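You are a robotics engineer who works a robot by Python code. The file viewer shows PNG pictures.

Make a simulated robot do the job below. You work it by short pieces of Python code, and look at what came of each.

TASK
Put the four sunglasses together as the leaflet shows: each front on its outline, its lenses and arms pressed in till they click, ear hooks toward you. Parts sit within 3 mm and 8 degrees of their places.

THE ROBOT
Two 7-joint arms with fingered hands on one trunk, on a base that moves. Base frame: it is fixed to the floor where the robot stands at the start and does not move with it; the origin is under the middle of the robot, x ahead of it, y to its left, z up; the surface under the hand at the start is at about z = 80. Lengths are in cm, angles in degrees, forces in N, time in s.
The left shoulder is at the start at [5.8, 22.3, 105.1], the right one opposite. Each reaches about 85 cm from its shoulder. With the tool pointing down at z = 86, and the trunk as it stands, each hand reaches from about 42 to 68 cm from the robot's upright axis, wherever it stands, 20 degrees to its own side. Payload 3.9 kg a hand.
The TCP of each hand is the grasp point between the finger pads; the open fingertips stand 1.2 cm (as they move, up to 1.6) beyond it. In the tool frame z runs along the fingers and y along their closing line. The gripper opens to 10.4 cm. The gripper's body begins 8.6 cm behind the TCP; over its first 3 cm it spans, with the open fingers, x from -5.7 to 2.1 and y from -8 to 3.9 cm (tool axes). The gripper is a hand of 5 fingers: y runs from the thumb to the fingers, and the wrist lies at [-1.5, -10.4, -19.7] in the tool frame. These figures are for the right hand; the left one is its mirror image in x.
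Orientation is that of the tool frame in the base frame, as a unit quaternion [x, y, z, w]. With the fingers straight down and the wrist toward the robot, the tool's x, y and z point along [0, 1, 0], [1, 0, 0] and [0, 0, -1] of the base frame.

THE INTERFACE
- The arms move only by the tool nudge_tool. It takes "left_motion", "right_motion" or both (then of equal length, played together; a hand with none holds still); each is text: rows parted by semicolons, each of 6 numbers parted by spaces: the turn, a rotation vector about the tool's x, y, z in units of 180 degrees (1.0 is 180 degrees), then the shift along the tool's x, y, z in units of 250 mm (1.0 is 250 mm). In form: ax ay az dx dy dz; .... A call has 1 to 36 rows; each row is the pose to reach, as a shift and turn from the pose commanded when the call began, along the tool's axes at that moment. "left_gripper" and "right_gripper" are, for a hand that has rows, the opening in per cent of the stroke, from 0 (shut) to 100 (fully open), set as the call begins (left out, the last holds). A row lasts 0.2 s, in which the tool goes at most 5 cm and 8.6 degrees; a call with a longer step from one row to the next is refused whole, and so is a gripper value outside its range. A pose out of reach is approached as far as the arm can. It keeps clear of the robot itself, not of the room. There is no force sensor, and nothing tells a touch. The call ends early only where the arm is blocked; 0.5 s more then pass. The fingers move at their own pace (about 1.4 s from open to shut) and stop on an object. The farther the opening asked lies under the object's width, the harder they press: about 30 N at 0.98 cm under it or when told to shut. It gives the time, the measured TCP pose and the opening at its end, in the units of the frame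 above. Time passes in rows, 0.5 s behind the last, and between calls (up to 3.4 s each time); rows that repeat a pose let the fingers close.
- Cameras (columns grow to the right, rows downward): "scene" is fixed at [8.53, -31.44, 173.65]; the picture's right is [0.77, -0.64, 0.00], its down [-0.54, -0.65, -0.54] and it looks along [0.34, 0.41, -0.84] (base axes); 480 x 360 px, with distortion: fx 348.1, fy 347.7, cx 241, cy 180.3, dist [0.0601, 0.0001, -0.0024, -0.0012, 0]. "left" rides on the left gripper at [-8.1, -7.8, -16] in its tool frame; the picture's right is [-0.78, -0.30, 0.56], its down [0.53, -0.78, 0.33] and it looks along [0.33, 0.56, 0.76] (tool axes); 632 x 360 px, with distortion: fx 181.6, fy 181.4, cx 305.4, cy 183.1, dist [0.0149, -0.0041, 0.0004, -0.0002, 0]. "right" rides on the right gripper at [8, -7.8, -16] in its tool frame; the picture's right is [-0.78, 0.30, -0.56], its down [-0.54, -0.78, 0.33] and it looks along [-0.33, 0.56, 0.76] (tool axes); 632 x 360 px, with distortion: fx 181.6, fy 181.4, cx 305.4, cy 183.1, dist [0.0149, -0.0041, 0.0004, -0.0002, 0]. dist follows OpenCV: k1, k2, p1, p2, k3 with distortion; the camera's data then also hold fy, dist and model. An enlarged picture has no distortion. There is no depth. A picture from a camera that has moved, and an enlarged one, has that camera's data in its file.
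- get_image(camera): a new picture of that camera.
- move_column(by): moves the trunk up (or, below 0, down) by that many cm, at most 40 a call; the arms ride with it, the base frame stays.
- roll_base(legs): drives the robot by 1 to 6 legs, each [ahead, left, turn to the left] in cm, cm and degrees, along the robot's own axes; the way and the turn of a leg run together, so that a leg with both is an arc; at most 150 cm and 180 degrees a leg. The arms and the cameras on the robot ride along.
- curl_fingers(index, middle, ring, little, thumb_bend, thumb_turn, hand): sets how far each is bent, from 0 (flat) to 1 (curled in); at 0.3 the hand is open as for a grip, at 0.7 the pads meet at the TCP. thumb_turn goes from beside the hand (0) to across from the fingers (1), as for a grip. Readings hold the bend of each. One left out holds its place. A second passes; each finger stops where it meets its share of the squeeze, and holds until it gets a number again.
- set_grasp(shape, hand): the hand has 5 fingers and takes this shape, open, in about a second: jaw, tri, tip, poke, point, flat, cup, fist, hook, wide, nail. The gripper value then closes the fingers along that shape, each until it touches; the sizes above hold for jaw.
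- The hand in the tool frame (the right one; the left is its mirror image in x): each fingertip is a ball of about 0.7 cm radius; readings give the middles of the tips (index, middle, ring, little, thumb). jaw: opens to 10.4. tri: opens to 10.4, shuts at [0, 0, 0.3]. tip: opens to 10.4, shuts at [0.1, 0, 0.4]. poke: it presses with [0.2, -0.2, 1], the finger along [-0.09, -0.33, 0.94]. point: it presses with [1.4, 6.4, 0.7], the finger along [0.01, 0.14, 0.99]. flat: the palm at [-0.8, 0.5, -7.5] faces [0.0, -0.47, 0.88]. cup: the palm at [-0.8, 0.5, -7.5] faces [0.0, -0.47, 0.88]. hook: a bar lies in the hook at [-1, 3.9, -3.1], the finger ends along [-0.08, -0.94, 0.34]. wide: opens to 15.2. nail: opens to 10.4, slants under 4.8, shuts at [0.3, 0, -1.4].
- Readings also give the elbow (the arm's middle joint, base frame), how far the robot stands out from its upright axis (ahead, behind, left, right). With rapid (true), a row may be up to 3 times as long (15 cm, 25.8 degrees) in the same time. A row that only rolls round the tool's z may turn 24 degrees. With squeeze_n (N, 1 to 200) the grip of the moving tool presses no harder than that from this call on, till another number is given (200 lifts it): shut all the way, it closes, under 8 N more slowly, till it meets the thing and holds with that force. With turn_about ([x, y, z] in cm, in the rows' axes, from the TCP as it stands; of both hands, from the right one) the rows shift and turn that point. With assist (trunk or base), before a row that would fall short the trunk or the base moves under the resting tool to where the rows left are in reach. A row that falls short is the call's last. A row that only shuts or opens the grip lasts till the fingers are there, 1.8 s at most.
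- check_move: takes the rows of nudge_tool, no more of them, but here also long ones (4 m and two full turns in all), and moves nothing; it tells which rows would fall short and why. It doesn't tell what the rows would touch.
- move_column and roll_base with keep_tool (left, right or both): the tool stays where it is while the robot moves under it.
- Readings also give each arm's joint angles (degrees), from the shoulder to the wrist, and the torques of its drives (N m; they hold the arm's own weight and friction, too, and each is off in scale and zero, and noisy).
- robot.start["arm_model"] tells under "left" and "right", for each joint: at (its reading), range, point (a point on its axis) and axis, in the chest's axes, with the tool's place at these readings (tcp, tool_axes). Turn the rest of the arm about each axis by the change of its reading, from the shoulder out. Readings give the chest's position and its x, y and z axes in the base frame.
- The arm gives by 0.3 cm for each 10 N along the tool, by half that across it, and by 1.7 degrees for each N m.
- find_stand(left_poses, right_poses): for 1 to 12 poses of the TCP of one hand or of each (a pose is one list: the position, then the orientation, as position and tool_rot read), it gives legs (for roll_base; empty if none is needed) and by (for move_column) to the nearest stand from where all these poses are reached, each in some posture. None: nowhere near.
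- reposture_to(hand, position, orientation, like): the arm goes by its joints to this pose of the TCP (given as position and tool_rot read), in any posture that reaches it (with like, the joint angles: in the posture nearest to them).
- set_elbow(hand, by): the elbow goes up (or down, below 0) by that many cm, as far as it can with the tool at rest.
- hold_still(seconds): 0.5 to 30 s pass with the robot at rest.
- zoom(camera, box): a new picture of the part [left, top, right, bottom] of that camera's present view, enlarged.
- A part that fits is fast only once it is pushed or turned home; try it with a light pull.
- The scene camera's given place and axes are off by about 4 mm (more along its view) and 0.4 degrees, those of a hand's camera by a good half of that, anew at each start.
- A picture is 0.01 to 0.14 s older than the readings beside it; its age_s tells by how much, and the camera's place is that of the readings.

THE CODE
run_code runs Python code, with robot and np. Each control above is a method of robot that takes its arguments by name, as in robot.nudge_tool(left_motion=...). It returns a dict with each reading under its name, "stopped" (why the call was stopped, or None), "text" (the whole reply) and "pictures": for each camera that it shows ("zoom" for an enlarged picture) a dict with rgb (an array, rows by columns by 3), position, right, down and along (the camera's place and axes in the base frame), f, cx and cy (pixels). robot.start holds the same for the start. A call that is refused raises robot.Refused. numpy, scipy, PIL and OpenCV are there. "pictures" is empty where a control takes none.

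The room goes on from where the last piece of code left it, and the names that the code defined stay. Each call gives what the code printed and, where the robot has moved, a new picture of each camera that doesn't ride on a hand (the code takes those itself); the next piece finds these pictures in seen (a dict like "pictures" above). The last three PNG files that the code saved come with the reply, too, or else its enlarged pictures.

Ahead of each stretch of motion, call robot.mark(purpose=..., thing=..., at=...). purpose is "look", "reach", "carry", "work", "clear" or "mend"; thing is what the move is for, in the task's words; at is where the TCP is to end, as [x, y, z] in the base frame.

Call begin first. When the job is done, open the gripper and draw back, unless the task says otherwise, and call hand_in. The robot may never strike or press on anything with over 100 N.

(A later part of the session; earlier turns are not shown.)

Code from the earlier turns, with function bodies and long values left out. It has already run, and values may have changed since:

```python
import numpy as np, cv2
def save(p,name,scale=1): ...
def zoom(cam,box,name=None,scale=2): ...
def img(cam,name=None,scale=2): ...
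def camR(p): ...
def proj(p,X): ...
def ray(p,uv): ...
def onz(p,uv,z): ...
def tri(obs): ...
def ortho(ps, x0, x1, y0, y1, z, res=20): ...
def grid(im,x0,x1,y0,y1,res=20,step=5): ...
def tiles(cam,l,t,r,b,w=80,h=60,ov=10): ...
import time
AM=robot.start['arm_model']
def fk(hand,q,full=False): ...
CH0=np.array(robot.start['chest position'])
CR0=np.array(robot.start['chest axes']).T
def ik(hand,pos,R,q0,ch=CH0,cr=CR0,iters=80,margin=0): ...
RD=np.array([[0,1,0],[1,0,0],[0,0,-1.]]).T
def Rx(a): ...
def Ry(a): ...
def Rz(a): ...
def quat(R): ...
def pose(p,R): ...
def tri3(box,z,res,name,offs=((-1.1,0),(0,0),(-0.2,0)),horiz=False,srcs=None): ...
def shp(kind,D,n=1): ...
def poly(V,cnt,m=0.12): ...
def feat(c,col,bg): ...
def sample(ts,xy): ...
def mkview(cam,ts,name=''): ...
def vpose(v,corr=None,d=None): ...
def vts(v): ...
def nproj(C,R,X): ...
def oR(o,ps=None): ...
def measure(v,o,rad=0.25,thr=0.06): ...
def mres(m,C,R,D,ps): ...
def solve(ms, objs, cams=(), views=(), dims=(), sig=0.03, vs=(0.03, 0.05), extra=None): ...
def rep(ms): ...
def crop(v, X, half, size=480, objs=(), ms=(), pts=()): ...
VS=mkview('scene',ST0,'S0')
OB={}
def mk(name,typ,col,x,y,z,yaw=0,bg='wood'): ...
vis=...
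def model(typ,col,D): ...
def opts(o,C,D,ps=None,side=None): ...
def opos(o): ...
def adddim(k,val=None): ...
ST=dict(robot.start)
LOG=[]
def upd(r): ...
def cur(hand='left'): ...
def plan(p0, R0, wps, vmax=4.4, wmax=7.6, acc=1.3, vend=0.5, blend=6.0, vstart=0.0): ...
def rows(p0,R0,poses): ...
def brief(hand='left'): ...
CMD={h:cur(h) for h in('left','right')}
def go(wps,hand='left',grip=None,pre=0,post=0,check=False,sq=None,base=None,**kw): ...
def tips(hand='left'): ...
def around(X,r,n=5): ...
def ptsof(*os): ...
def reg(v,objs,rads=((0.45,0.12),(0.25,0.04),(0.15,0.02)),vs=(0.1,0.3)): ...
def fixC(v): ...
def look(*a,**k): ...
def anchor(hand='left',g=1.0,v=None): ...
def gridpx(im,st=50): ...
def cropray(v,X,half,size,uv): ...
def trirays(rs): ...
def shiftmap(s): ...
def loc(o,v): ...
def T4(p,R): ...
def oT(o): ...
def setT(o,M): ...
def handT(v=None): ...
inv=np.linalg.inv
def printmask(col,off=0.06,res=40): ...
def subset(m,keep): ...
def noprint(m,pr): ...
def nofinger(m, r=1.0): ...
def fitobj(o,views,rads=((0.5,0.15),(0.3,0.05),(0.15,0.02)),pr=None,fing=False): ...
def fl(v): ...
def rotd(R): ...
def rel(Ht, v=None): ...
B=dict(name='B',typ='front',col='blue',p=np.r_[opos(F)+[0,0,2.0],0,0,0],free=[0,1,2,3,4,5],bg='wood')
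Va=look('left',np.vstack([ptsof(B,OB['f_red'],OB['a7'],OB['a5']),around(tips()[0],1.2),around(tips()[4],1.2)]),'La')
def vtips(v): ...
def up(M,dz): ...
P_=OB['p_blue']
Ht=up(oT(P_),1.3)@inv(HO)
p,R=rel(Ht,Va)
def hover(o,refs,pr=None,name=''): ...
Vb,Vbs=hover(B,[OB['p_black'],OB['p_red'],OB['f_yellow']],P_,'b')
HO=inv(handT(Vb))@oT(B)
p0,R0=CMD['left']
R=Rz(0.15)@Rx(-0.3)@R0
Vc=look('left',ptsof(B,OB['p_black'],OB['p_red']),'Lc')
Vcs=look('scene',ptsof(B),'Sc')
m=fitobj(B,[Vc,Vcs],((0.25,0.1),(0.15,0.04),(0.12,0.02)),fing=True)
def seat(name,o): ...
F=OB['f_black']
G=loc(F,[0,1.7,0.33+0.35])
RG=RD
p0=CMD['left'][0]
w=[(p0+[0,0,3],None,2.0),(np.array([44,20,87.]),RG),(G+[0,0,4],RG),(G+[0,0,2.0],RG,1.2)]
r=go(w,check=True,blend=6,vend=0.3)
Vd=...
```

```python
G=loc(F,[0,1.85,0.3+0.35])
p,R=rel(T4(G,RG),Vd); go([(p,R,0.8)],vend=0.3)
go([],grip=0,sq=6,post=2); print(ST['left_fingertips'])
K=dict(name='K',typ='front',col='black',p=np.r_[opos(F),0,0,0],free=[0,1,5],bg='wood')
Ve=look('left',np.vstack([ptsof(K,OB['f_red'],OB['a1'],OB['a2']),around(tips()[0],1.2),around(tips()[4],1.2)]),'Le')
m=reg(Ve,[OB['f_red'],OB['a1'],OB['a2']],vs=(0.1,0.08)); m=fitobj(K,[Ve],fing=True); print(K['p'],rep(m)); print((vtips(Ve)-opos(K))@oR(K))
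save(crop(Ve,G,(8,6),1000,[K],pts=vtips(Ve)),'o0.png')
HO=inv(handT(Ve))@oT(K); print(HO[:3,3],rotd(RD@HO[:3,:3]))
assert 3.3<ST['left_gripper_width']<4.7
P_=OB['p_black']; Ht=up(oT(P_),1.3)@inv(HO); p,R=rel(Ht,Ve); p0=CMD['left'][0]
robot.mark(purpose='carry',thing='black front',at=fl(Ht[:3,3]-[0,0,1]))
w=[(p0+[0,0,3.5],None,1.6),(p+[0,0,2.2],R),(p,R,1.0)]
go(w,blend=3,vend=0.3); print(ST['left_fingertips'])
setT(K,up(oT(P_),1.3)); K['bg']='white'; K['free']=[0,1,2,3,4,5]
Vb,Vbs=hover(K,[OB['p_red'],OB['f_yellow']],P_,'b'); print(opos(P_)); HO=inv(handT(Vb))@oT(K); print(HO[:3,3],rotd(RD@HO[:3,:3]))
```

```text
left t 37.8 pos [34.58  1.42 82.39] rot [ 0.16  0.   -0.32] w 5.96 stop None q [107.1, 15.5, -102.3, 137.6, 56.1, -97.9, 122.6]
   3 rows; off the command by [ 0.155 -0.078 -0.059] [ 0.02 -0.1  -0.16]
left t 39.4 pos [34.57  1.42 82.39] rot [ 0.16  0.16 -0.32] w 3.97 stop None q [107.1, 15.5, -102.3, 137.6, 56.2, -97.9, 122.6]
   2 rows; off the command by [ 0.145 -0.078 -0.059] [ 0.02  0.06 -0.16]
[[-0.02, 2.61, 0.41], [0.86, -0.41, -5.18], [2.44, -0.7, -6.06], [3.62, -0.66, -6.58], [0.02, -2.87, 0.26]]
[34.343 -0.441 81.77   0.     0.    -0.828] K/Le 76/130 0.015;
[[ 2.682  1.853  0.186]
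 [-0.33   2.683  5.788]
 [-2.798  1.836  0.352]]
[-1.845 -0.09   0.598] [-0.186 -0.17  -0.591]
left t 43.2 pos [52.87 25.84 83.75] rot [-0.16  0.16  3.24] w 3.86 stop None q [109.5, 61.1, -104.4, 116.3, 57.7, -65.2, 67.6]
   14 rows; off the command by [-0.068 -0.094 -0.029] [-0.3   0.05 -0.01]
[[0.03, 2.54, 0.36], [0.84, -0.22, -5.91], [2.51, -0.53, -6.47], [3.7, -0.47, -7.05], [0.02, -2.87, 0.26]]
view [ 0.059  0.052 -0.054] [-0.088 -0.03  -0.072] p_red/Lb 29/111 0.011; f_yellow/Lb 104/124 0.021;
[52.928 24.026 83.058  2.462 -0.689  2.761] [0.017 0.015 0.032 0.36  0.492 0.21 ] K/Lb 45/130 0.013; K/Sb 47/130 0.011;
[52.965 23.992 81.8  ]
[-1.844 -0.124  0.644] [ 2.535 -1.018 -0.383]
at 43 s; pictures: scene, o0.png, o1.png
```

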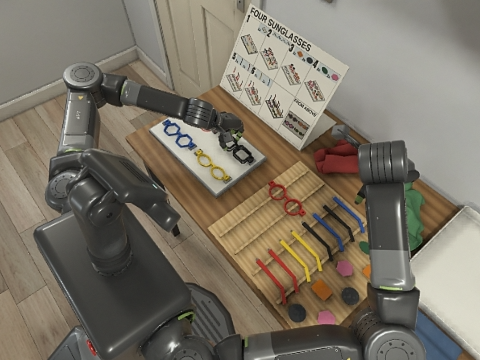

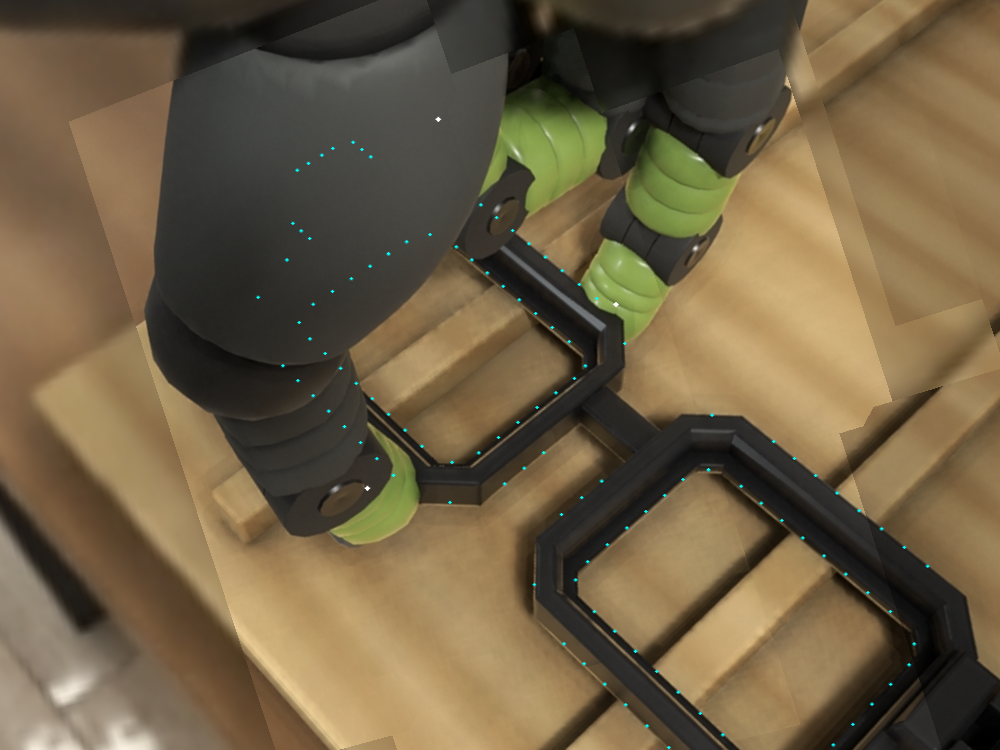

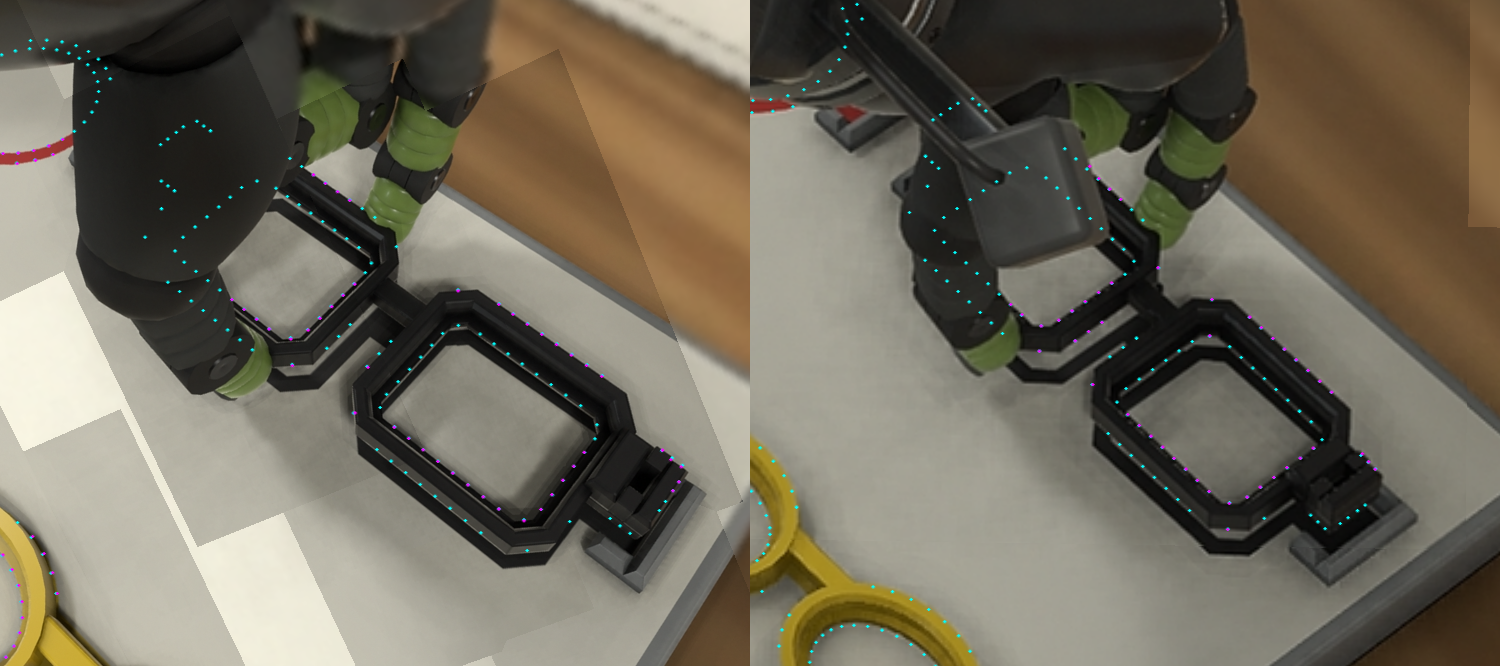

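```python
def setdown(o,pr,v,zt,grip):
    HO=inv(handT(v))@oT(o); Ht=oT(pr)@inv(HO); Ht[2,3]=zt; p,R=rel(Ht,v); p0=CMD['left'][0]; print('shift',p-p0)
    go([((p+np.r_[p[:2],p0[2]])/2,R,0.4),(p,R,0.4)],vend=0.2,blend=0.2)
    robot.mark(purpose='clear',thing=o['col']+' '+o['typ'],at=fl(CMD['left'][0]+[0,0,3]))
    go([],grip=grip,post=1)
setdown(K,P_,Vb,82.97,5.8)
K['p'][:]=np.r_[opos(P_),0,0,2.67]
Vc=look('left',ptsof(K,OB['f_yellow'],OB['p_red']),'Lc'); Vcs=look('scene',ptsof(K),'Sc')
m=reg(Vc,[OB['f_yellow'],OB['p_red']],vs=(0.1,0.08))
m=fitobj(K,[Vc,Vcs],((0.25,0.1),(0.15,0.04),(0.12,0.02)),fing=True); print(K['p'],K['sd'],rep(m)); print(opos(P_))
save(np.hstack([crop(a,opos(K),(9,8),750,[K]) for a in(Vc,Vcs)]),'o1.png')
```

```text
shift [ 0.049 -0.009 -0.728]
left t 44.5 pos [52.99 25.87 83.02] rot [-2.19  0.89  3.32] w 3.86 stop None q [108.3, 61.7, -104.1, 115.3, 58.7, -62.9, 67.1]
   5 rows; off the command by [ 0.003 -0.055 -0.031] [0.13 0.09 0.23]
left t 46.1 pos [52.99 25.87 83.03] rot [-2.19  0.89  3.32] w 5.88 stop None q [108.3, 61.7, -104.1, 115.3, 58.7, -62.9, 67.1]
   1 rows; off the command by [ 0.003 -0.055 -0.021] [0.13 0.09 0.23]
[52.928 23.934 82.059  0.003  0.697  2.743] [0.016 0.015 0.032 0.307 0.369 0.168] K/Lc 100/130 0.020; K/Sc 96/130 0.015;
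[52.965 23.992 81.8  ]
at 46 s; pictures: scene, o1.png
```

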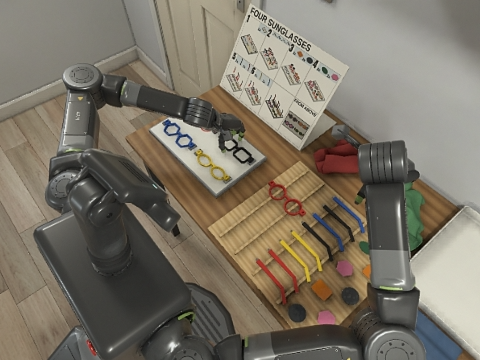

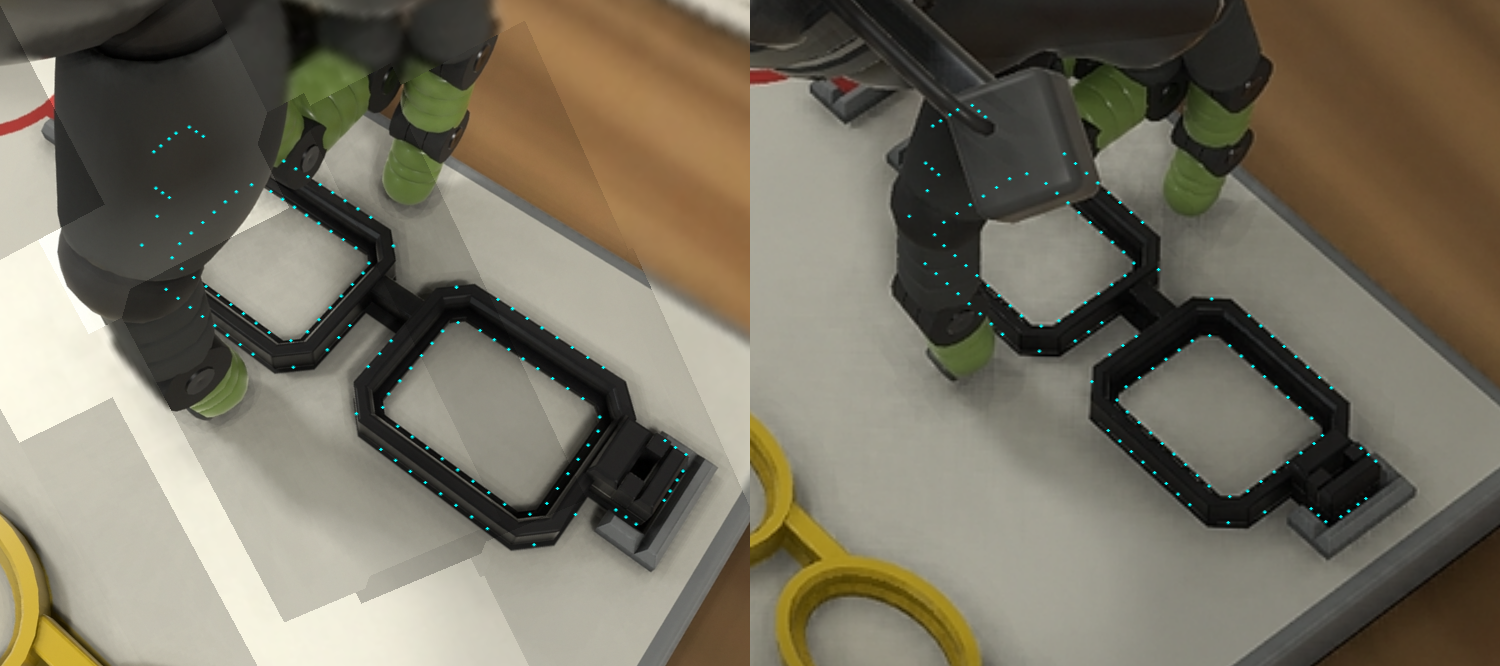

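```python
seat('f_black',K)
F=OB['f_red']; G=loc(F,[0,3.364,0.33+0.36]); RG=Rz(-38)@RD
p0=CMD['left'][0]
w=[(p0+[0,0,3],None,2.0),(G+[0,0,4.5],RG),(G+[0,0,2.6],RG,1.2)]
r=go(w,check=True,blend=3,vend=0.3)
if 'every row' in r['text']:
    robot.mark(purpose='reach',thing='red front',at=fl(G))
    go(w,blend=3,vend=0.3); anchor(g=0.3)
    r=upd(robot.set_grasp(shape='tri',hand='left')); brief(); print(ST['left_fingertips'])
    refs=[F,OB['a1'],OB['a2'],OB['a3'],OB['a5'],OB['a7'],OB['p_red']]
    Vf=look('left',np.vstack([ptsof(*refs),around(tips()[0],1.2),around(tips()[4],1.2)]),'Lf')
    mf=reg(Vf,refs,vs=(0.15,0.1)); print(Vf['R'].T@Vf['d'][:3],Vf['d'][3:],rep(mf))
    save(crop(Vf,G,(8,6),1000,[F],pts=vtips(Vf)),'o1.png')
    Vs=look('scene',ptsof(*[OB['f_'+c] for c in('yellow','blue','black')]),'Sg')
    for c in('yellow','blue','black'):
        o=dict(OB['f_'+c],p=OB['f_'+c]['p'].copy()); m=fitobj(o,[Vs],((0.2,0.04),(0.12,0.02))); print(c,opos(o)-opos(OB['p_'+c]),o['p'][5],rep(m))
    save(crop(Vs,[47,31,82],(19,15),1300,[OB['f_'+c] for c in('yellow','blue','black')]),'o2.png')
```

```text
11 rows: every row is in reach
left fingertips at the last pose, as now bent (base frame): [[55.3, 0.6, 84.7], [52.7, 3.8, 89.8], [53.5, 5.3, 90.7], [54.1, 6.3, 91.4], [49.6, 5.1, 84.8]]
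left t 49.4 pos [52.45  3.   85.18] rot [  0.25   0.08 -37.79] w 5.9 stop None q [108.9, 33.0, -101.2, 106.9, 70.0, -53.3, 45.1]
   11 rows; off the command by [0.01  0.105 0.12 ] [ 0.26 -0.    0.21]
left t 50.3 pos [52.46  3.01 85.18] rot [  0.25   0.25 -37.79] w 9.48 stop None q [108.9, 33.0, -101.2, 106.9, 70.0, -53.3, 45.1]
[[-0.75, 5.65, 0.37], [0.91, 5.3, 0.54], [2.52, -0.65, -5.6], [3.68, -0.83, -6.24], [-0.08, -5.81, 0.2]]
[ 0.106 -0.065 -0.08 ] [-0.019 -0.022 -0.068] f_red/Lf 122/131 0.010; a1/Lf 54/61 0.009; a2/Lf 60/61 0.012; a3/Lf 57/61 0.010; a5/Lf 61/61 0.009; a7/Lf 61/61 0.007;
yellow [0.017 0.052 0.   ] 2.8994028525705198 f_yellow/Sg 124/124 0.020;
blue [0.076 0.039 0.   ] 2.6387174128253483 f_blue/Sg 123/124 0.015;
black [0.056 0.082 0.   ] 2.473136185462647 f_black/Sg 56/130 0.056;
at 50 s; pictures: scene, o1.png, o2.png
```

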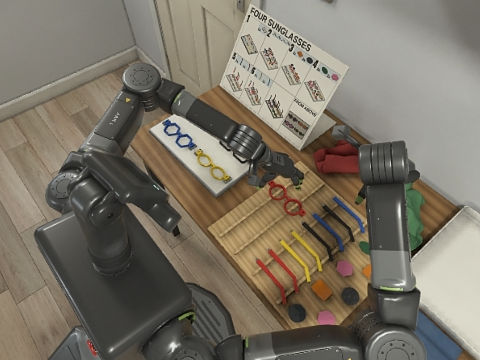

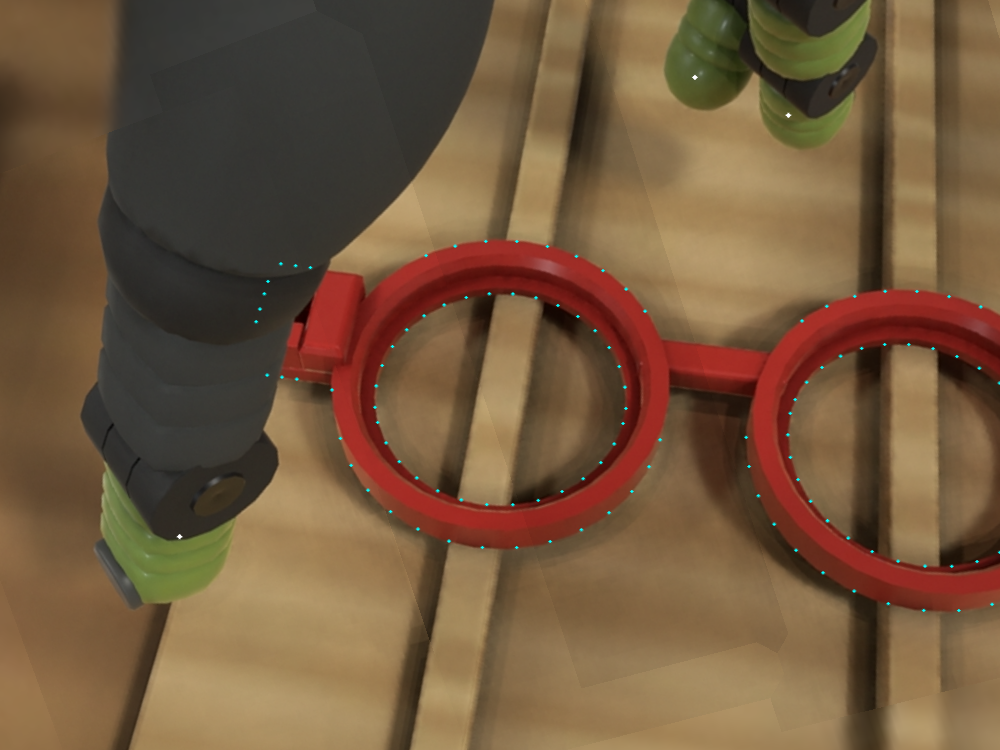

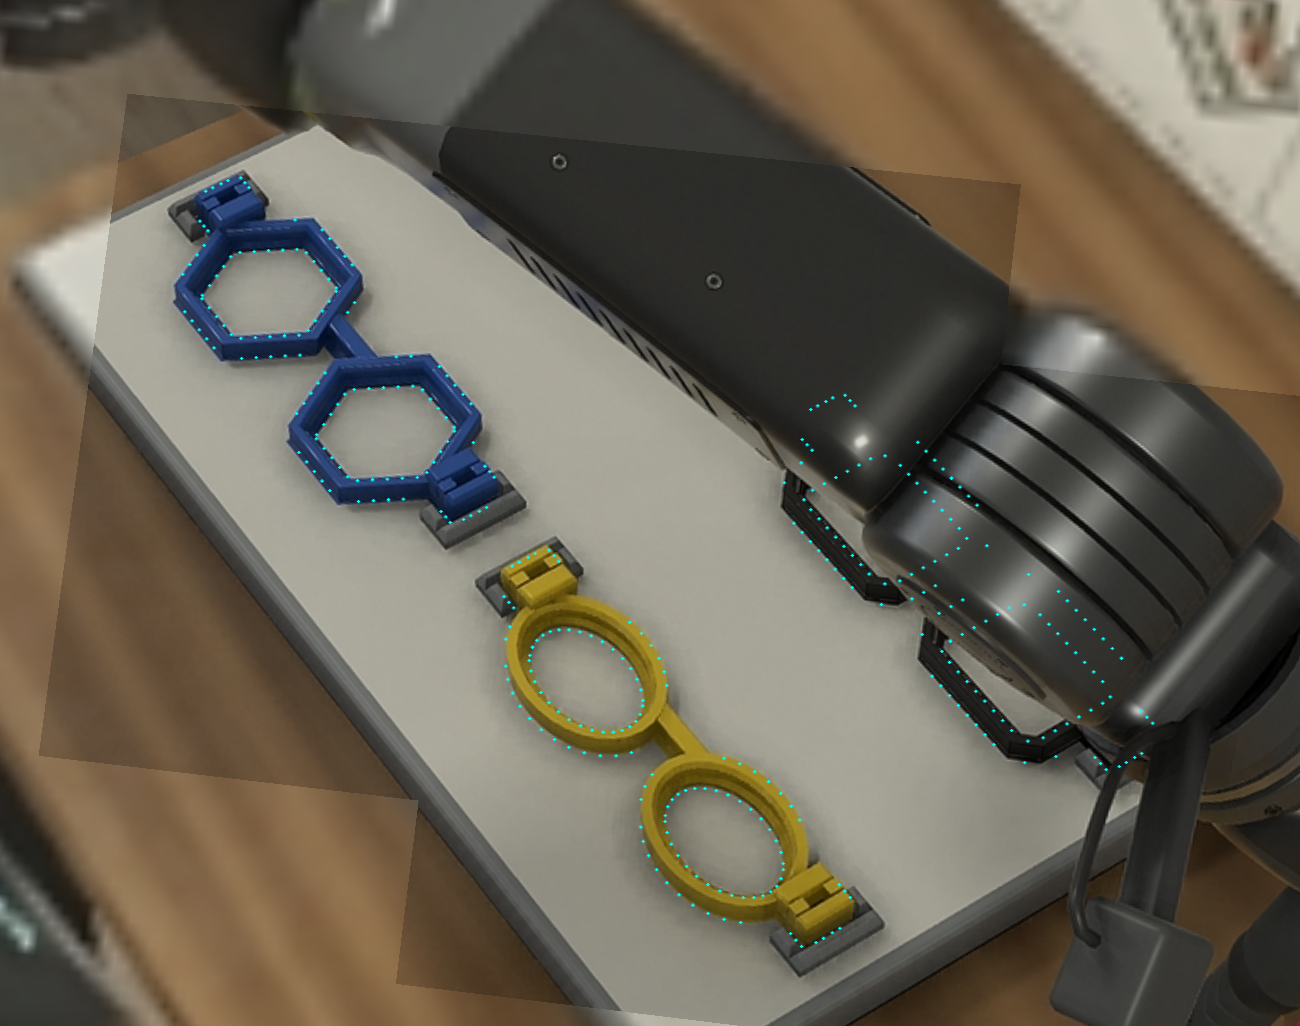

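```python
p,R=rel(T4(G,RG),Vf); go([(p,R,0.75)],vend=0.3,grip=6.4)
go([],grip=0,sq=6,post=2); print(ST['left_fingertips'])
Rd=dict(name='Rd',typ='front',col='red',p=np.r_[opos(F),0,0,0],free=[0,1,5],bg='wood')
refs=[OB['a1'],OB['a2'],OB['a3'],OB['a5'],OB['a7']]
Ve=look('left',np.vstack([ptsof(Rd,*refs),around(tips()[0],1.2),around(tips()[4],1.2)]),'Le')
m=reg(Ve,refs,vs=(0.1,0.08)); print(Ve['R'].T@Ve['d'][:3]); m=fitobj(Rd,[Ve],fing=True); print(Rd['p'],rep(m)); print((vtips(Ve)-opos(Rd))@oR(Rd))
save(crop(Ve,G,(8,6),1000,[Rd],pts=vtips(Ve)),'o0.png')
HO=inv(handT(Ve))@oT(Rd); print(HO[:3,3],rotd(RG@HO[:3,:3]))
assert 4.3<ST['left_gripper_width']<5.6
P_=OB['p_red']; Ht=up(oT(P_),1.3)@inv(HO); p,R=rel(Ht,Ve); p0=CMD['left'][0]
w=[(p0+[0,0,3.5],None,1.6),(p+[0,0,2.2],R),(p,R,1.0)]
r=go(w,blend=3,vend=0.3,check=True)
if 'every row' in r['text']:
    robot.mark(purpose='carry',thing='red front',at=fl(Ht[:3,3]-[0,0,1]))
    go(w,blend=3,vend=0.3); print(ST['left_fingertips'])
    setT(Rd,up(oT(P_),1.3)); Rd['bg']='white'; Rd['free']=[0,1,2,3,4,5]
    Vb,Vbs=hover(Rd,[OB['f_blue'],OB['f_yellow'],OB['f_black']],P_,'b'); print(opos(P_)); HO=inv(handT(Vb))@oT(Rd); print(HO[:3,3],rotd(RG@HO[:3,:3]))
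```

```text
left t 51.7 pos [52.4   2.9  82.51] rot [ -0.41  -0.25 -38.3 ] w 6.43 stop None q [105.5, 33.2, -102.0, 106.9, 65.9, -51.0, 46.3]
   4 rows; off the command by [0.083 0.017 0.053] [-0.23  0.   -0.09]
left t 53.5 pos [52.41  2.89 82.52] rot [ -0.41  -0.25 -38.3 ] w 4.81 stop None q [105.6, 33.2, -102.0, 106.9, 65.9, -51.0, 46.3]
   2 rows; off the command by [0.093 0.007 0.063] [-0.23  0.   -0.09]
[[-0.83, 2.93, 0.33], [0.95, 2.95, 0.39], [2.48, -0.77, -6.21], [3.6, -0.68, -6.82], [-0.14, -3.31, 0.27]]
[ 0.047 -0.06  -0.083]
[52.386 -0.487 81.77   0.     0.     0.094] Rd/Le 107/131 0.011;
[[ 1.846  0.842  0.338]
 [ 2.964  2.226  0.268]
 [-2.624  5.25   0.377]]
[-2.633  2.002  0.677] [ 0.366 -0.091  0.291]
16 rows: every row is in reach
left fingertips at the last pose, as now bent (base frame): [[54.0, 42.5, 83.3], [55.0, 43.9, 83.3], [52.9, 47.4, 89.9], [53.6, 48.3, 90.4], [49.3, 46.8, 83.3]]
left t 57.7 pos [52.08 44.86 83.64] rot [ -0.41  -0.08 -35.64] w 4.81 stop None q [101.7, 78.7, -95.6, 86.1, 111.4, -54.7, -35.5]
   16 rows; off the command by [ 0.137 -0.161 -0.147] [-0.18  0.16  0.01]
[[-0.83, 2.93, 0.33], [0.95, 2.95, 0.39], [2.5, -0.39, -6.62], [3.68, -0.56, -7.18], [-0.14, -3.31, 0.27]]
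view [ 0.145  0.207 -0.042] [-0.248 -0.224 -0.158] f_blue/Lb 124/124 0.018; f_yellow/Lb 102/124 0.032; f_black/Lb 128/130 0.057;
[52.275 41.689 82.988  0.594  0.142  2.507] [0.012 0.01  0.015 0.152 0.29  0.127] Rd/Lb 70/131 0.028; Rd/Sb 86/131 0.026;
[52.159 41.652 81.8  ]
[-2.615  1.966  0.61 ] [ 0.93  -0.054  0.378]
at 58 s; pictures: scene, o0.png, o1.png
```

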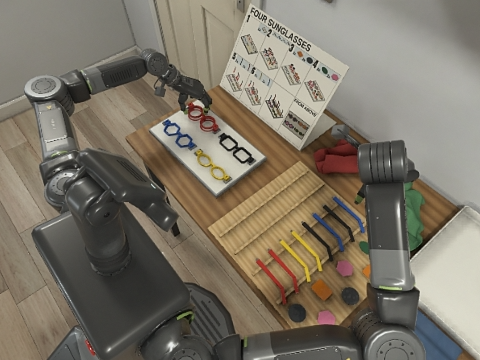

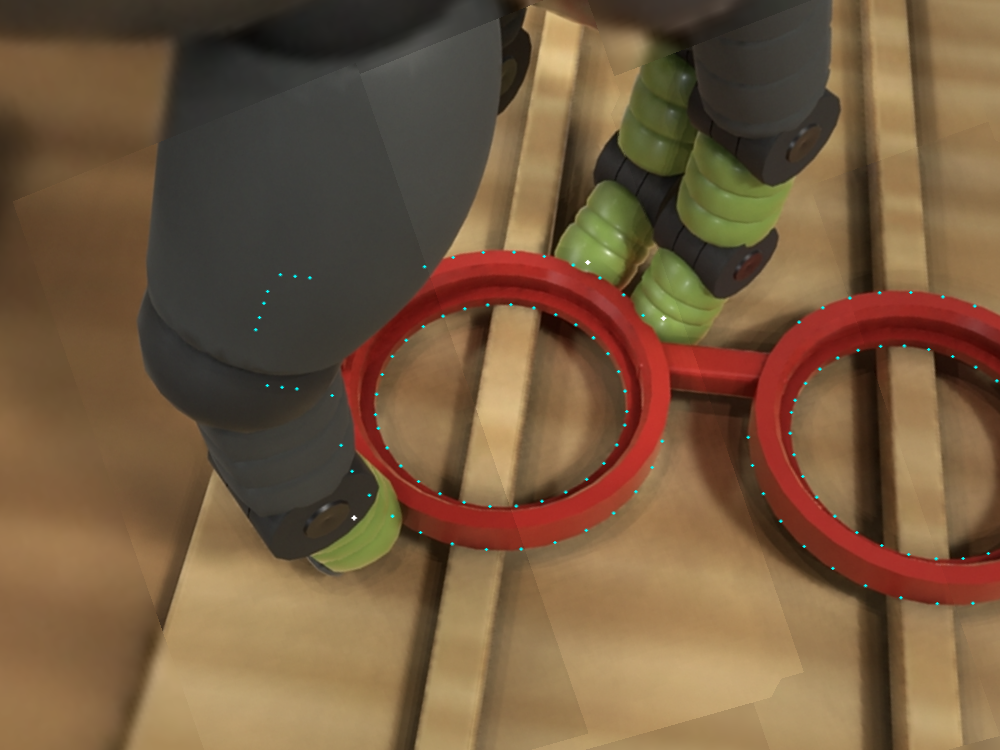

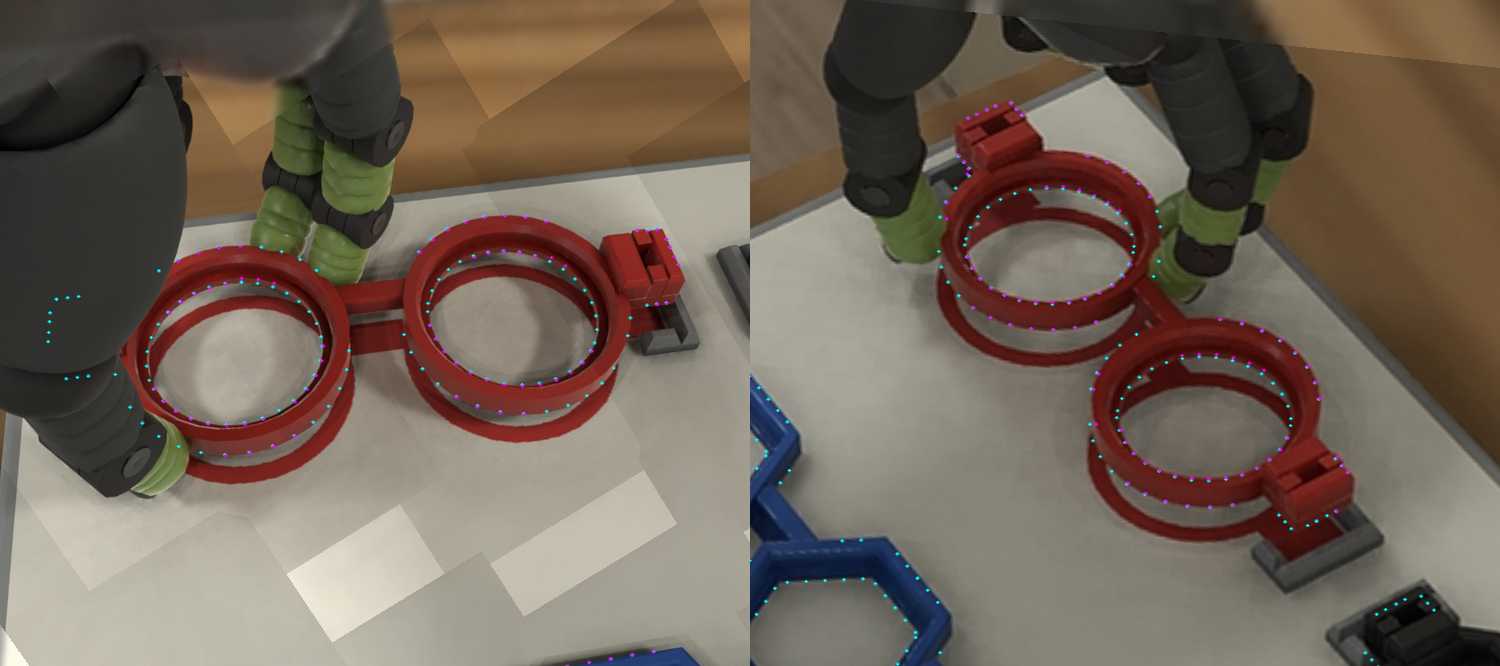

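```python
for rad,sg in((0.25,0.04),(0.15,0.02)): m0=solve([nofinger(measure(Vb,a,rad)) for a in [OB['f_blue'],OB['f_yellow']]],[],views=[Vb],sig=sg,vs=(0.1,0.08))
print(Vb['R'].T@Vb['d'][:3],Vb['d'][3:],rep(m0))
m=fitobj(K,[Vb,Vbs,Vc],((0.2,0.04),(0.12,0.02))); print(K['p'],rep(m))
m=fitobj(Rd,[Vb,Vbs],((0.2,0.04),(0.12,0.02)),pr=P_,fing=True); print(Rd['p'],rep(m))
Kp=OB['p_black']
save(np.vstack([np.hstack([crop(v,loc(Kp,[0.6,s*6.8,0.5]),2.2,450) for s in(1,-1)]+[crop(v,loc(OB['p_yellow'],[0.6,6.8,0.5]),2.2,450)]) for v in(Vb,Vbs)]),'o1.png')
save(np.hstack([crop(v,opos(Kp),(9,7),750,[K]) for v in(Vb,Vbs)]),'o2.png')
```

```text
[ 0.111  0.219 -0.036] [-0.254 -0.11  -0.09 ] f_blue/Lb 124/124 0.012; f_yellow/Lb 101/124 0.028;
[52.957 23.979 81.958  0.017 -0.24   2.645] K/Lb 102/130 0.031; K/Sb 127/130 0.034; K/Lc 100/130 0.031;
[52.288 41.698 82.979  0.55  -0.171  2.559] Rd/Lb 70/131 0.020; Rd/Sb 87/131 0.020;
at 58 s; pictures: o1.png, o2.png
```

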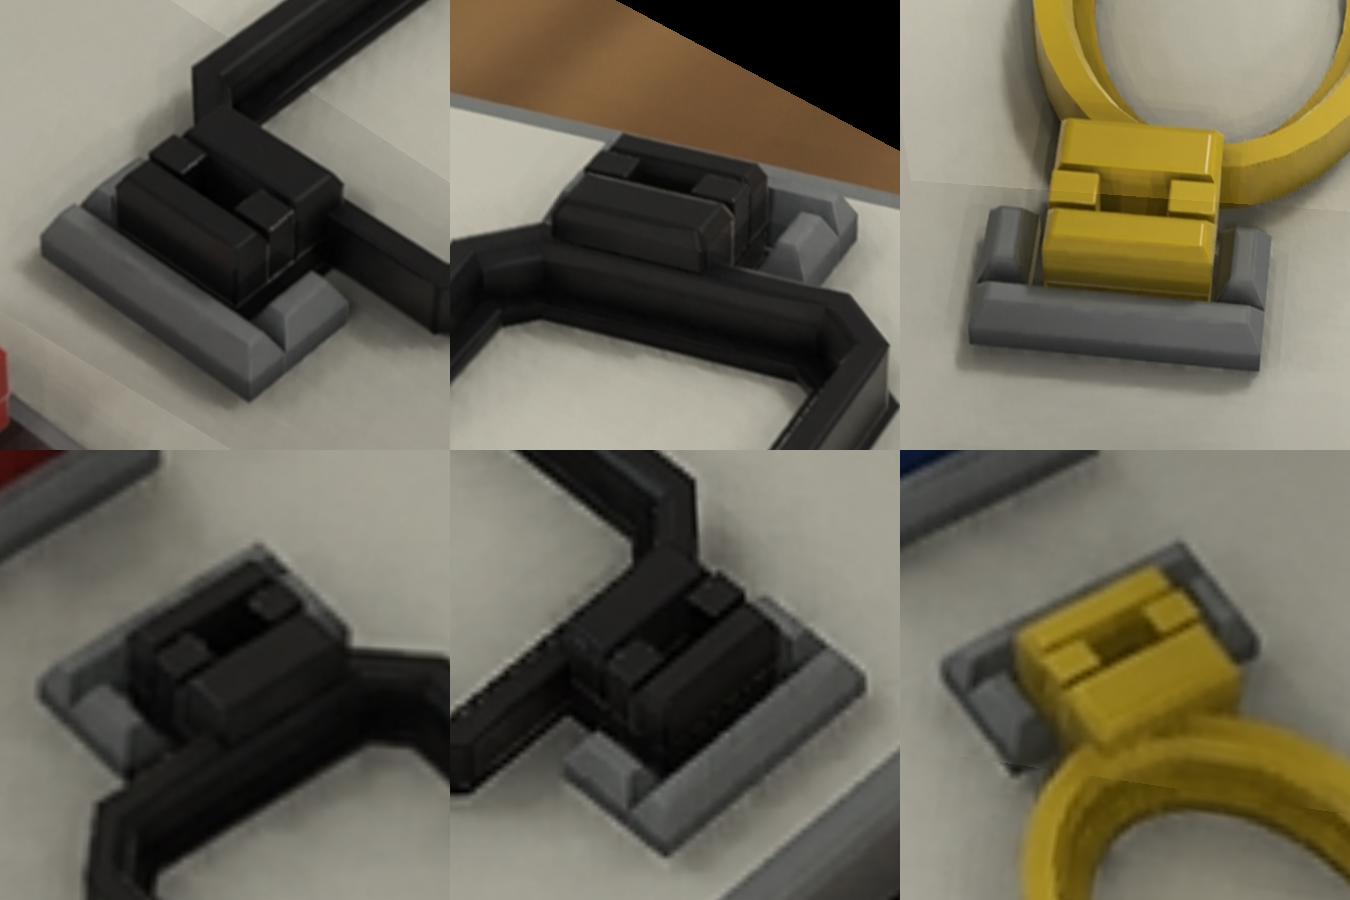

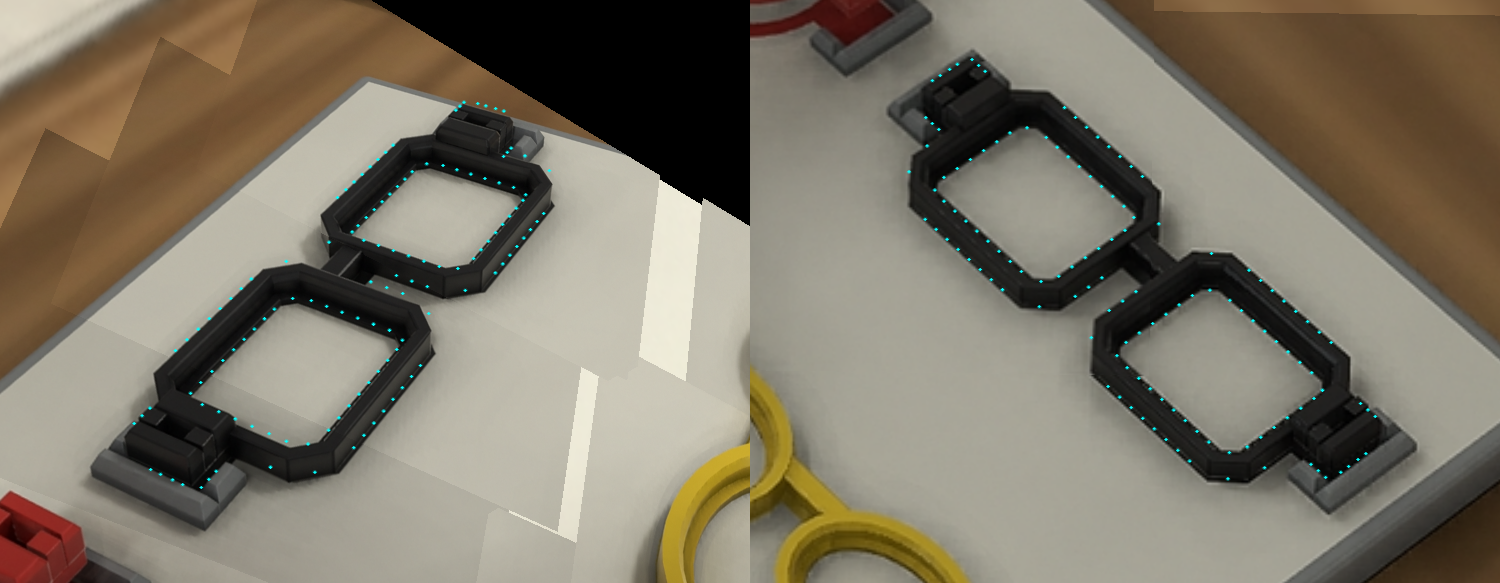

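```python
setdown(Rd,P_,Vb,82.97,6.4)
Rd['p'][:]=np.r_[opos(P_),0,0,2.67]
Vc=look('left',ptsof(Rd,OB['f_yellow'],OB['f_blue'],OB['f_black']),'Lc'); Vcs=look('scene',ptsof(Rd,OB['f_yellow'],OB['f_blue'],OB['f_black']),'Sc')
m=reg(Vc,[OB['f_yellow'],OB['f_blue']],vs=(0.15,0.1))
m=fitobj(Rd,[Vc,Vcs],((0.25,0.1),(0.15,0.04),(0.12,0.02)),fing=True); print(Rd['p'],Rd['sd'],rep(m)); print(opos(P_))
save(np.hstack([crop(a,opos(Rd),(9,8),750,[Rd]) for a in(Vc,Vcs)]),'o1.png')
```

```text
shift [-0.133 -0.041 -0.634]
left t 58.4 pos [52.03 44.93 83.03] rot [ -1.07  -0.25 -35.74] w 4.81 stop None q [100.7, 78.9, -95.7, 85.7, 112.7, -53.9, -36.7]
   2 rows; off the command by [ 0.22  -0.051 -0.123] [-0.3   0.04 -0.18]
left t 60.0 pos [52.01 44.89 83.01] rot [ -1.07  -0.25 -35.74] w 6.37 stop None q [100.6, 78.9, -95.7, 85.8, 112.6, -53.8, -36.6]
   1 rows; off the command by [ 0.2   -0.091 -0.143] [-0.3   0.04 -0.18]
[52.127 41.648 81.834 -0.102  0.122  2.209] [0.008 0.007 0.011 0.129 0.26  0.104] Rd/Lc 118/131 0.027; Rd/Sc 129/131 0.025;
[52.159 41.652 81.8  ]
at 60 s; pictures: scene, o1.png
```

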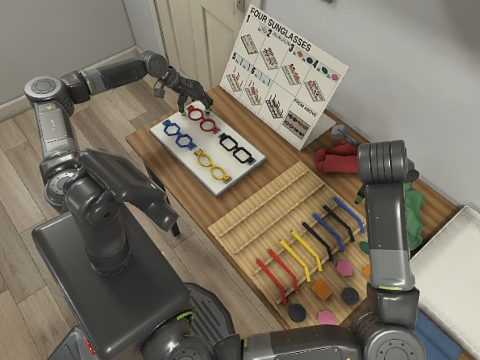

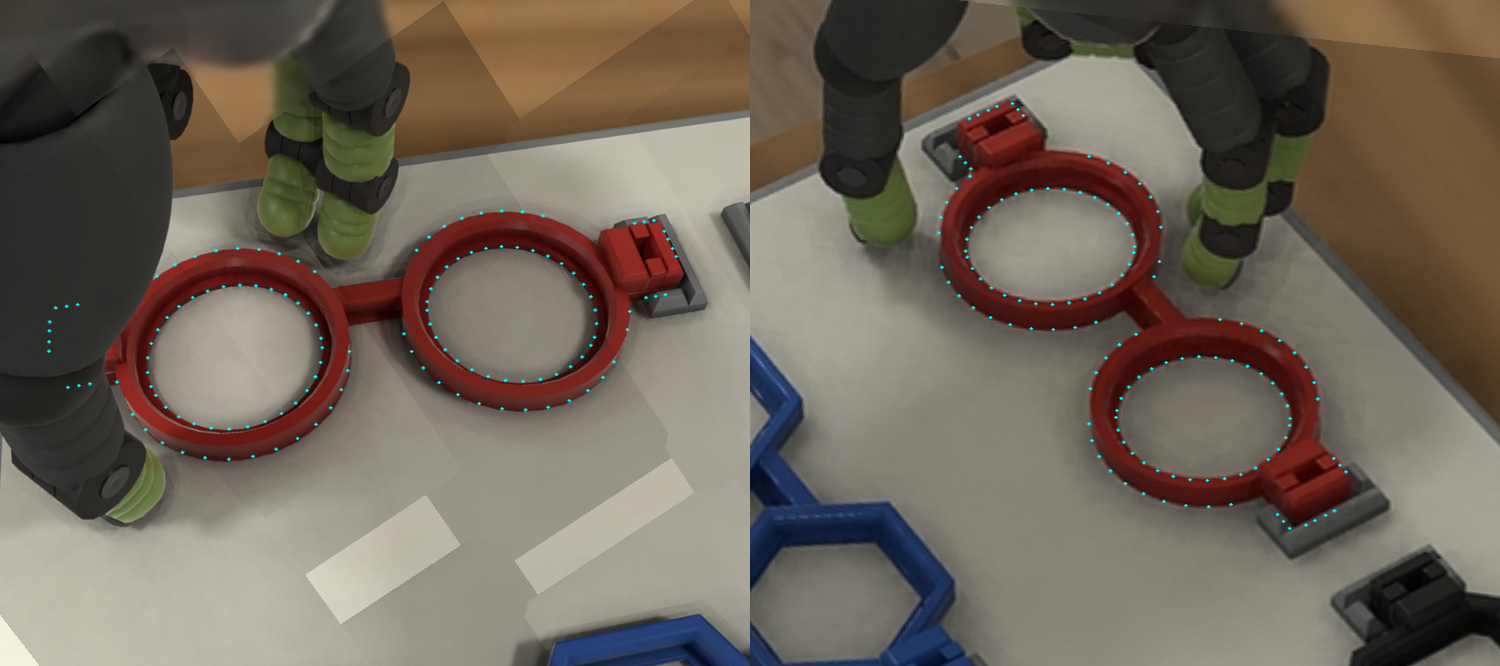

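```python
seat('f_red',Rd)
for h,c_,r in LOG[::2]: print(r['left_position'],r['left_elbow'],r['chest position'],r['robot x, y, heading'])
def chest(bx,by,hd):
    R=Rz(hd); return np.array([bx,by,0])+R@CH0, R@CR0
seeds=[[100,25,-95,110,55,-85,90],[100,80,-95,100,70,-60,30],[110,10,-90,50,50,-60,60],[90,100,-90,60,80,-90,0]]
rngL=np.array(AM['left']['range'])
def quality(pos,R,ch,cr):
    best=-99
    for s in seeds:
        q,e,P=ik('left',pos,R,s,ch,cr,iters=40,margin=6)
        if e<0.1 and P[3][2]>95: return min(q[3]-10,30)
        best=max(best,-e)
    return min(best,0)
B_poses=[([32,-26,84],RD),([36.5,-31.7,82],RD),([54.6,-31.8,82],RD),([63.6,-31.8,82],RD),([41.6,44.6,83],Rz(2.6)@RD),([52,45,83],Rz(2.6)@RD),([42.4,27,83],Rz(2.6)@RD),([42.7,20,83],Rz(2.6)@RD)]
t0=time.time()
for hd in(0,-15,-30):
    for bx in(-5,0,5):
        s=''
        for by in(0,-5,-10,-15,-20):
            ch,cr=chest(bx,by,hd); qs=[quality(p,R,ch,cr) for p,R in B_poses]; s+=' %5.1f(%d)'%(min(qs),np.argmin(qs))
        print(hd,bx,s)
print(time.time()-t0)
print(onz(vts(VS)[0],np.array([[232.,315],[215,290],[85,330],[178,232]]),25.))
```

```text
[43.53, 2.77, 86.52] [36.01, 34.69, 106.64] [2.06, -0.1, 105.78] [-0.16, 0.32, 0.0]
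[43.57, 3.01, 82.74] [36.13, 34.76, 105.0] [2.06, -0.06, 105.66] [-0.16, 0.32, 0.0]
[41.99, 2.6, 82.76] [37.18, 32.16, 104.72] [2.03, -0.03, 105.7] [-0.16, 0.32, 0.0]
[42.59, 26.91, 84.08] [16.23, 53.6, 105.4] [2.0, 0.11, 105.68] [-0.16, 0.32, 0.0]
[61.49, 1.88, 85.03] [37.86, 30.47, 106.23] [2.17, -0.07, 105.54] [-0.16, 0.32, 0.0]
[61.52, 1.73, 82.83] [37.59, 30.5, 104.9] [2.16, -0.07, 105.54] [-0.16, 0.32, 0.0]
[41.73, 43.34, 83.83] [2.6, 54.78, 104.72] [2.05, 0.08, 105.4] [-0.16, 0.32, 0.0]
[41.68, 43.07, 83.08] [2.6, 54.78, 104.72] [2.05, 0.09, 105.4] [-0.16, 0.32, 0.0]
[34.58, 1.42, 82.39] [37.53, 29.24, 108.88] [2.1, -0.04, 105.65] [-0.16, 0.32, 0.0]
[52.87, 25.84, 83.75] [23.37, 50.12, 107.36] [2.03, 0.01, 105.62] [-0.16, 0.32, 0.0]
[52.99, 25.87, 83.03] [23.09, 50.23, 106.92] [2.03, 0.01, 105.62] [-0.16, 0.32, 0.0]
[52.4, 2.9, 82.51] [34.17, 38.61, 107.55] [2.17, 0.01, 105.54] [-0.16, 0.32, 0.0]
[52.08, 44.86, 83.64] [14.11, 53.83, 105.32] [1.96, 0.22, 105.77] [-0.16, 0.32, 0.0]
[52.01, 44.89, 83.01] [14.0, 54.1, 105.09] [1.96, 0.22, 105.77] [-0.16, 0.32, 0.0]
0 -5  -25.6(2) -17.7(2)  -7.8(2)  -6.5(3)  20.8(3)
0 0  -23.6(3) -17.6(3) -11.7(3)  -0.5(3)  30.0(0)
0 5  -25.2(3) -16.9(3)  -7.4(3)  -0.6(7)  30.0(0)
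-15 -5   -8.3(3)  -2.0(3)  19.8(3)  30.0(0)  30.0(0)
-15 0   -6.3(3)  -3.2(7)  -1.9(7)  30.0(0)  30.0(0)
-15 5   -7.2(7)  -6.4(7)  -4.8(7)  -2.6(7)  -0.9(0)
-30 -5   -3.3(7)  -2.2(7)  -0.4(7)  30.0(0)  -2.0(0)
-30 0   -6.6(7)  -5.2(7)  -4.7(6)  -2.4(6)  -4.6(7)
-30 5   -9.8(7)  -7.9(7)  -5.8(7)  -4.5(7)  -3.6(0)
26.82636284828186
[[57.876 78.571 25.   ]
 [58.319 81.941 25.   ]
 [46.765 85.581 25.   ]
 [59.549 89.83  25.   ]]
at 60 s; pictures: none, as the robot has not moved
```

```python
m_=AM['left']; TA=np.array(m_['tool_axes']); Wt=TA@(np.array(m_['point'][5])-m_['tcp']); A7=-TA@np.array(m_['axis'][6]); print(Wt,A7)
SH=np.array(m_['point'][1])
def approx(pos,R,ch,cr):
    S=cr@SH+ch; W=np.array(pos)+R@Wt; d=W-S; L=np.linalg.norm(d); l1,l2=32.8,30.3
    if L>62: return 61-L,0
    u=d/L; a=(l1*l1-l2*l2+L*L)/(2*L); h=np.sqrt(max(l1*l1-a*a,0)); side=np.cross([0,0,1],u); side/=np.linalg.norm(side); upv=np.cross(u,side)
    sw=np.radians(np.arange(-25,60,5)); E=S+a*u+h*(np.cos(sw)[:,None]*side+np.sin(sw)[:,None]*upv)
    ang=np.degrees(np.arccos(((W-E)/l2)@(R@A7))); ok=E[:,2]>94
    return min(61-L,L-22),115-ang[ok].min()
socks={'k1':(53.9,17.2),'k2':(53.3,30.8),'r1':(53.1,34.8),'r2':(52.4,48.5),'y1':(43.4,16.7),'y2':(42.8,30.3),'b1':(42.6,34.4),'b2':(42.0,48.0)}
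pickx={'k1':59.9,'k2':51,'r1':33.3,'r2':37.7,'y1':42.2,'y2':46.6,'b1':64.3,'b2':55.4}
for a,d in((0,7),(15,5),(30,4.5),(45,4)):
    res=[]
    for hd in range(-40,11,5):
        for bx in(-10,-5,0,5):
            for by in range(-25,16,5):
                ch,cr=chest(bx,by,hd); q=[]
                for k in socks:
                    q1=approx([pickx[k],-9.5-d,82.4],Rx(a)@RD,ch,cr); q2=approx([*socks[k],83+d],Rz(2.6)@Rx(a-90)@RD,ch,cr)
                    q.append(min(q1[0],q2[0],q1[1]/3,q2[1]/3))
                res.append((min(q),hd,bx,by,np.round(q,1)))
    res.sort(key=lambda r:-r[0]); print('a',a)
    for r in res[:4]: print('  ',r)
    print('   lens stand',[r[4] for r in res if r[1:4]==(-15,0,-15)],'present',[r[4] for r in res if r[1:4]==(0,0,0)])
```

```text
[  1.501 -10.452 -19.729] [-0.     0.602  0.799]
code48:9: RuntimeWarning: invalid value encountered in arccos
  ang=np.degrees(np.arccos(((W-E)/l2)@(R@A7))); ok=E[:,2]>94
a 0
   (np.float64(5.504235788006756), -25, 0, 5, array([ 9.5, 15.1, 15.4,  6.2,  5.5, 13.8,  6.5, 10.9]))
   (np.float64(5.375716344513499), -40, -5, 10, array([ 8.5, 14.1, 15.5,  6.3,  5.8, 13.7,  5.4, 11.1]))
   (np.float64(5.270559425919764), -30, 0, 5, array([11.5, 17. , 15.2,  5.8,  5.3, 14.1,  8.5, 10.1]))
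   (np.float64(5.159445684580561), -35, 0, 5, array([12.3, 18.6, 13.5,  5.2,  5.3, 14.7, 10.5,  9.2]))
   lens stand [array([ 13.6,   4. ,   0.9, -10.4,   6.8,   9.4,   5.9,  -6.3])] present [array([ 3.5,  9.9, 10.1,  1. , 12. , 12.8,  0.1,  6.8])]
a 15
   (np.float64(4.608794062393976), -10, 5, 0, array([ 8.5, 13.9, 12.4,  5.7,  4.6, 13.7,  5.4, 10.4]))
   (np.float64(3.9987659623152645), -15, 5, 0, array([10.3, 14.8, 12.3,  5.8,  4. , 13.6,  7.3, 10.1]))
   (np.float64(3.9450659723989823), -30, 5, 0, array([10.2, 14.5, 12.2,  4.6,  3.9, 13.8, 13.3,  7.8]))
   (np.float64(3.9234924185087863), -35, -5, 5, array([ 7.8, 13.5, 12.8,  3.9,  6.5, 14.8,  4.6,  8.8]))
   lens stand [array([14.8,  5.1,  2. , -9.5,  9.1, 10.5,  7. , -5.3])] present [array([ 1.4,  7.5, 11.3,  2.1, 10.5, 10.3, -1.9,  4.6])]
a 30
   (np.float64(3.751942412496202), -35, 0, 0, array([11.2, 11.2,  9.5,  4.1,  3.8, 10.6,  8.5,  8.1]))
   (np.float64(3.6952564796585605), -15, 5, -5, array([10.6, 11.3,  9.5,  3.7,  4.4, 10.7,  7.6,  7.9]))
   (np.float64(3.6896528717461976), -10, 5, -5, array([ 8.8, 11.4,  9.5,  3.7,  4.9, 10.8,  5.7,  8.2]))
   (np.float64(3.617083585993459), -25, 0, 0, array([ 7.5, 11.1,  9.2,  5.3,  3.6, 10.6,  4.5,  9.9]))
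   lens stand [array([13.7,  7.3,  4.1, -7.4, 12. , 12.7,  9.3, -3. ])] present [array([-1.8,  4. ,  9.3,  4.1,  8.3,  6.6, -5. ,  1.2])]
a 45
   (np.float64(3.958237927772217), -40, -5, 0, array([7. , 7.9, 6.4, 4. , 4.3, 7.3, 4. , 8.5]))
   (np.float64(3.846299964416403), -25, 0, -5, array([8. , 7.8, 6.5, 3.8, 4.1, 7.3, 5. , 8.4]))
   (np.float64(3.3318722388807203), -30, 0, -5, array([9.1, 7.8, 6.7, 3.3, 4.1, 7.4, 7. , 7.5]))
   (np.float64(3.0572228483739394), -20, 0, -5, array([6.1, 7.9, 6.3, 4.1, 4.4, 7.3, 3.1, 8.5]))
   lens stand [array([10.9,  9.3,  6.8, -4.5,  8.2,  8.7,  7.5,  0. ])] present [array([-4.9,  0.7,  5.2,  5.8,  5.3,  3.1, -7.9, -2. ])]
at 60 s; pictures: none, as the robot has not moved
```

```python
s=img('scene','s.png'); z=zoom('scene',[100,240,300,360],'z1.png',2); l=img('left','l.png')
vs_=vts(mkview('scene',[s]))[0]
print(onz(vs_,np.array([[232.,315],[215,290],[190,283],[60,340],[178,232]]),20.))
print(onz(vs_,np.array([[178.,234]]),0.))
```

```text
[[ 26.423  -5.396  20.   ]
 [ 27.21    7.323  20.   ]
 [ 20.652  16.787  20.   ]
 [-31.279  31.589  20.   ]
 [ 30.322  40.375  20.   ]]
[[32.516 48.768  0.   ]]
at 60 s; pictures: s.png, z1.png, l.png
```

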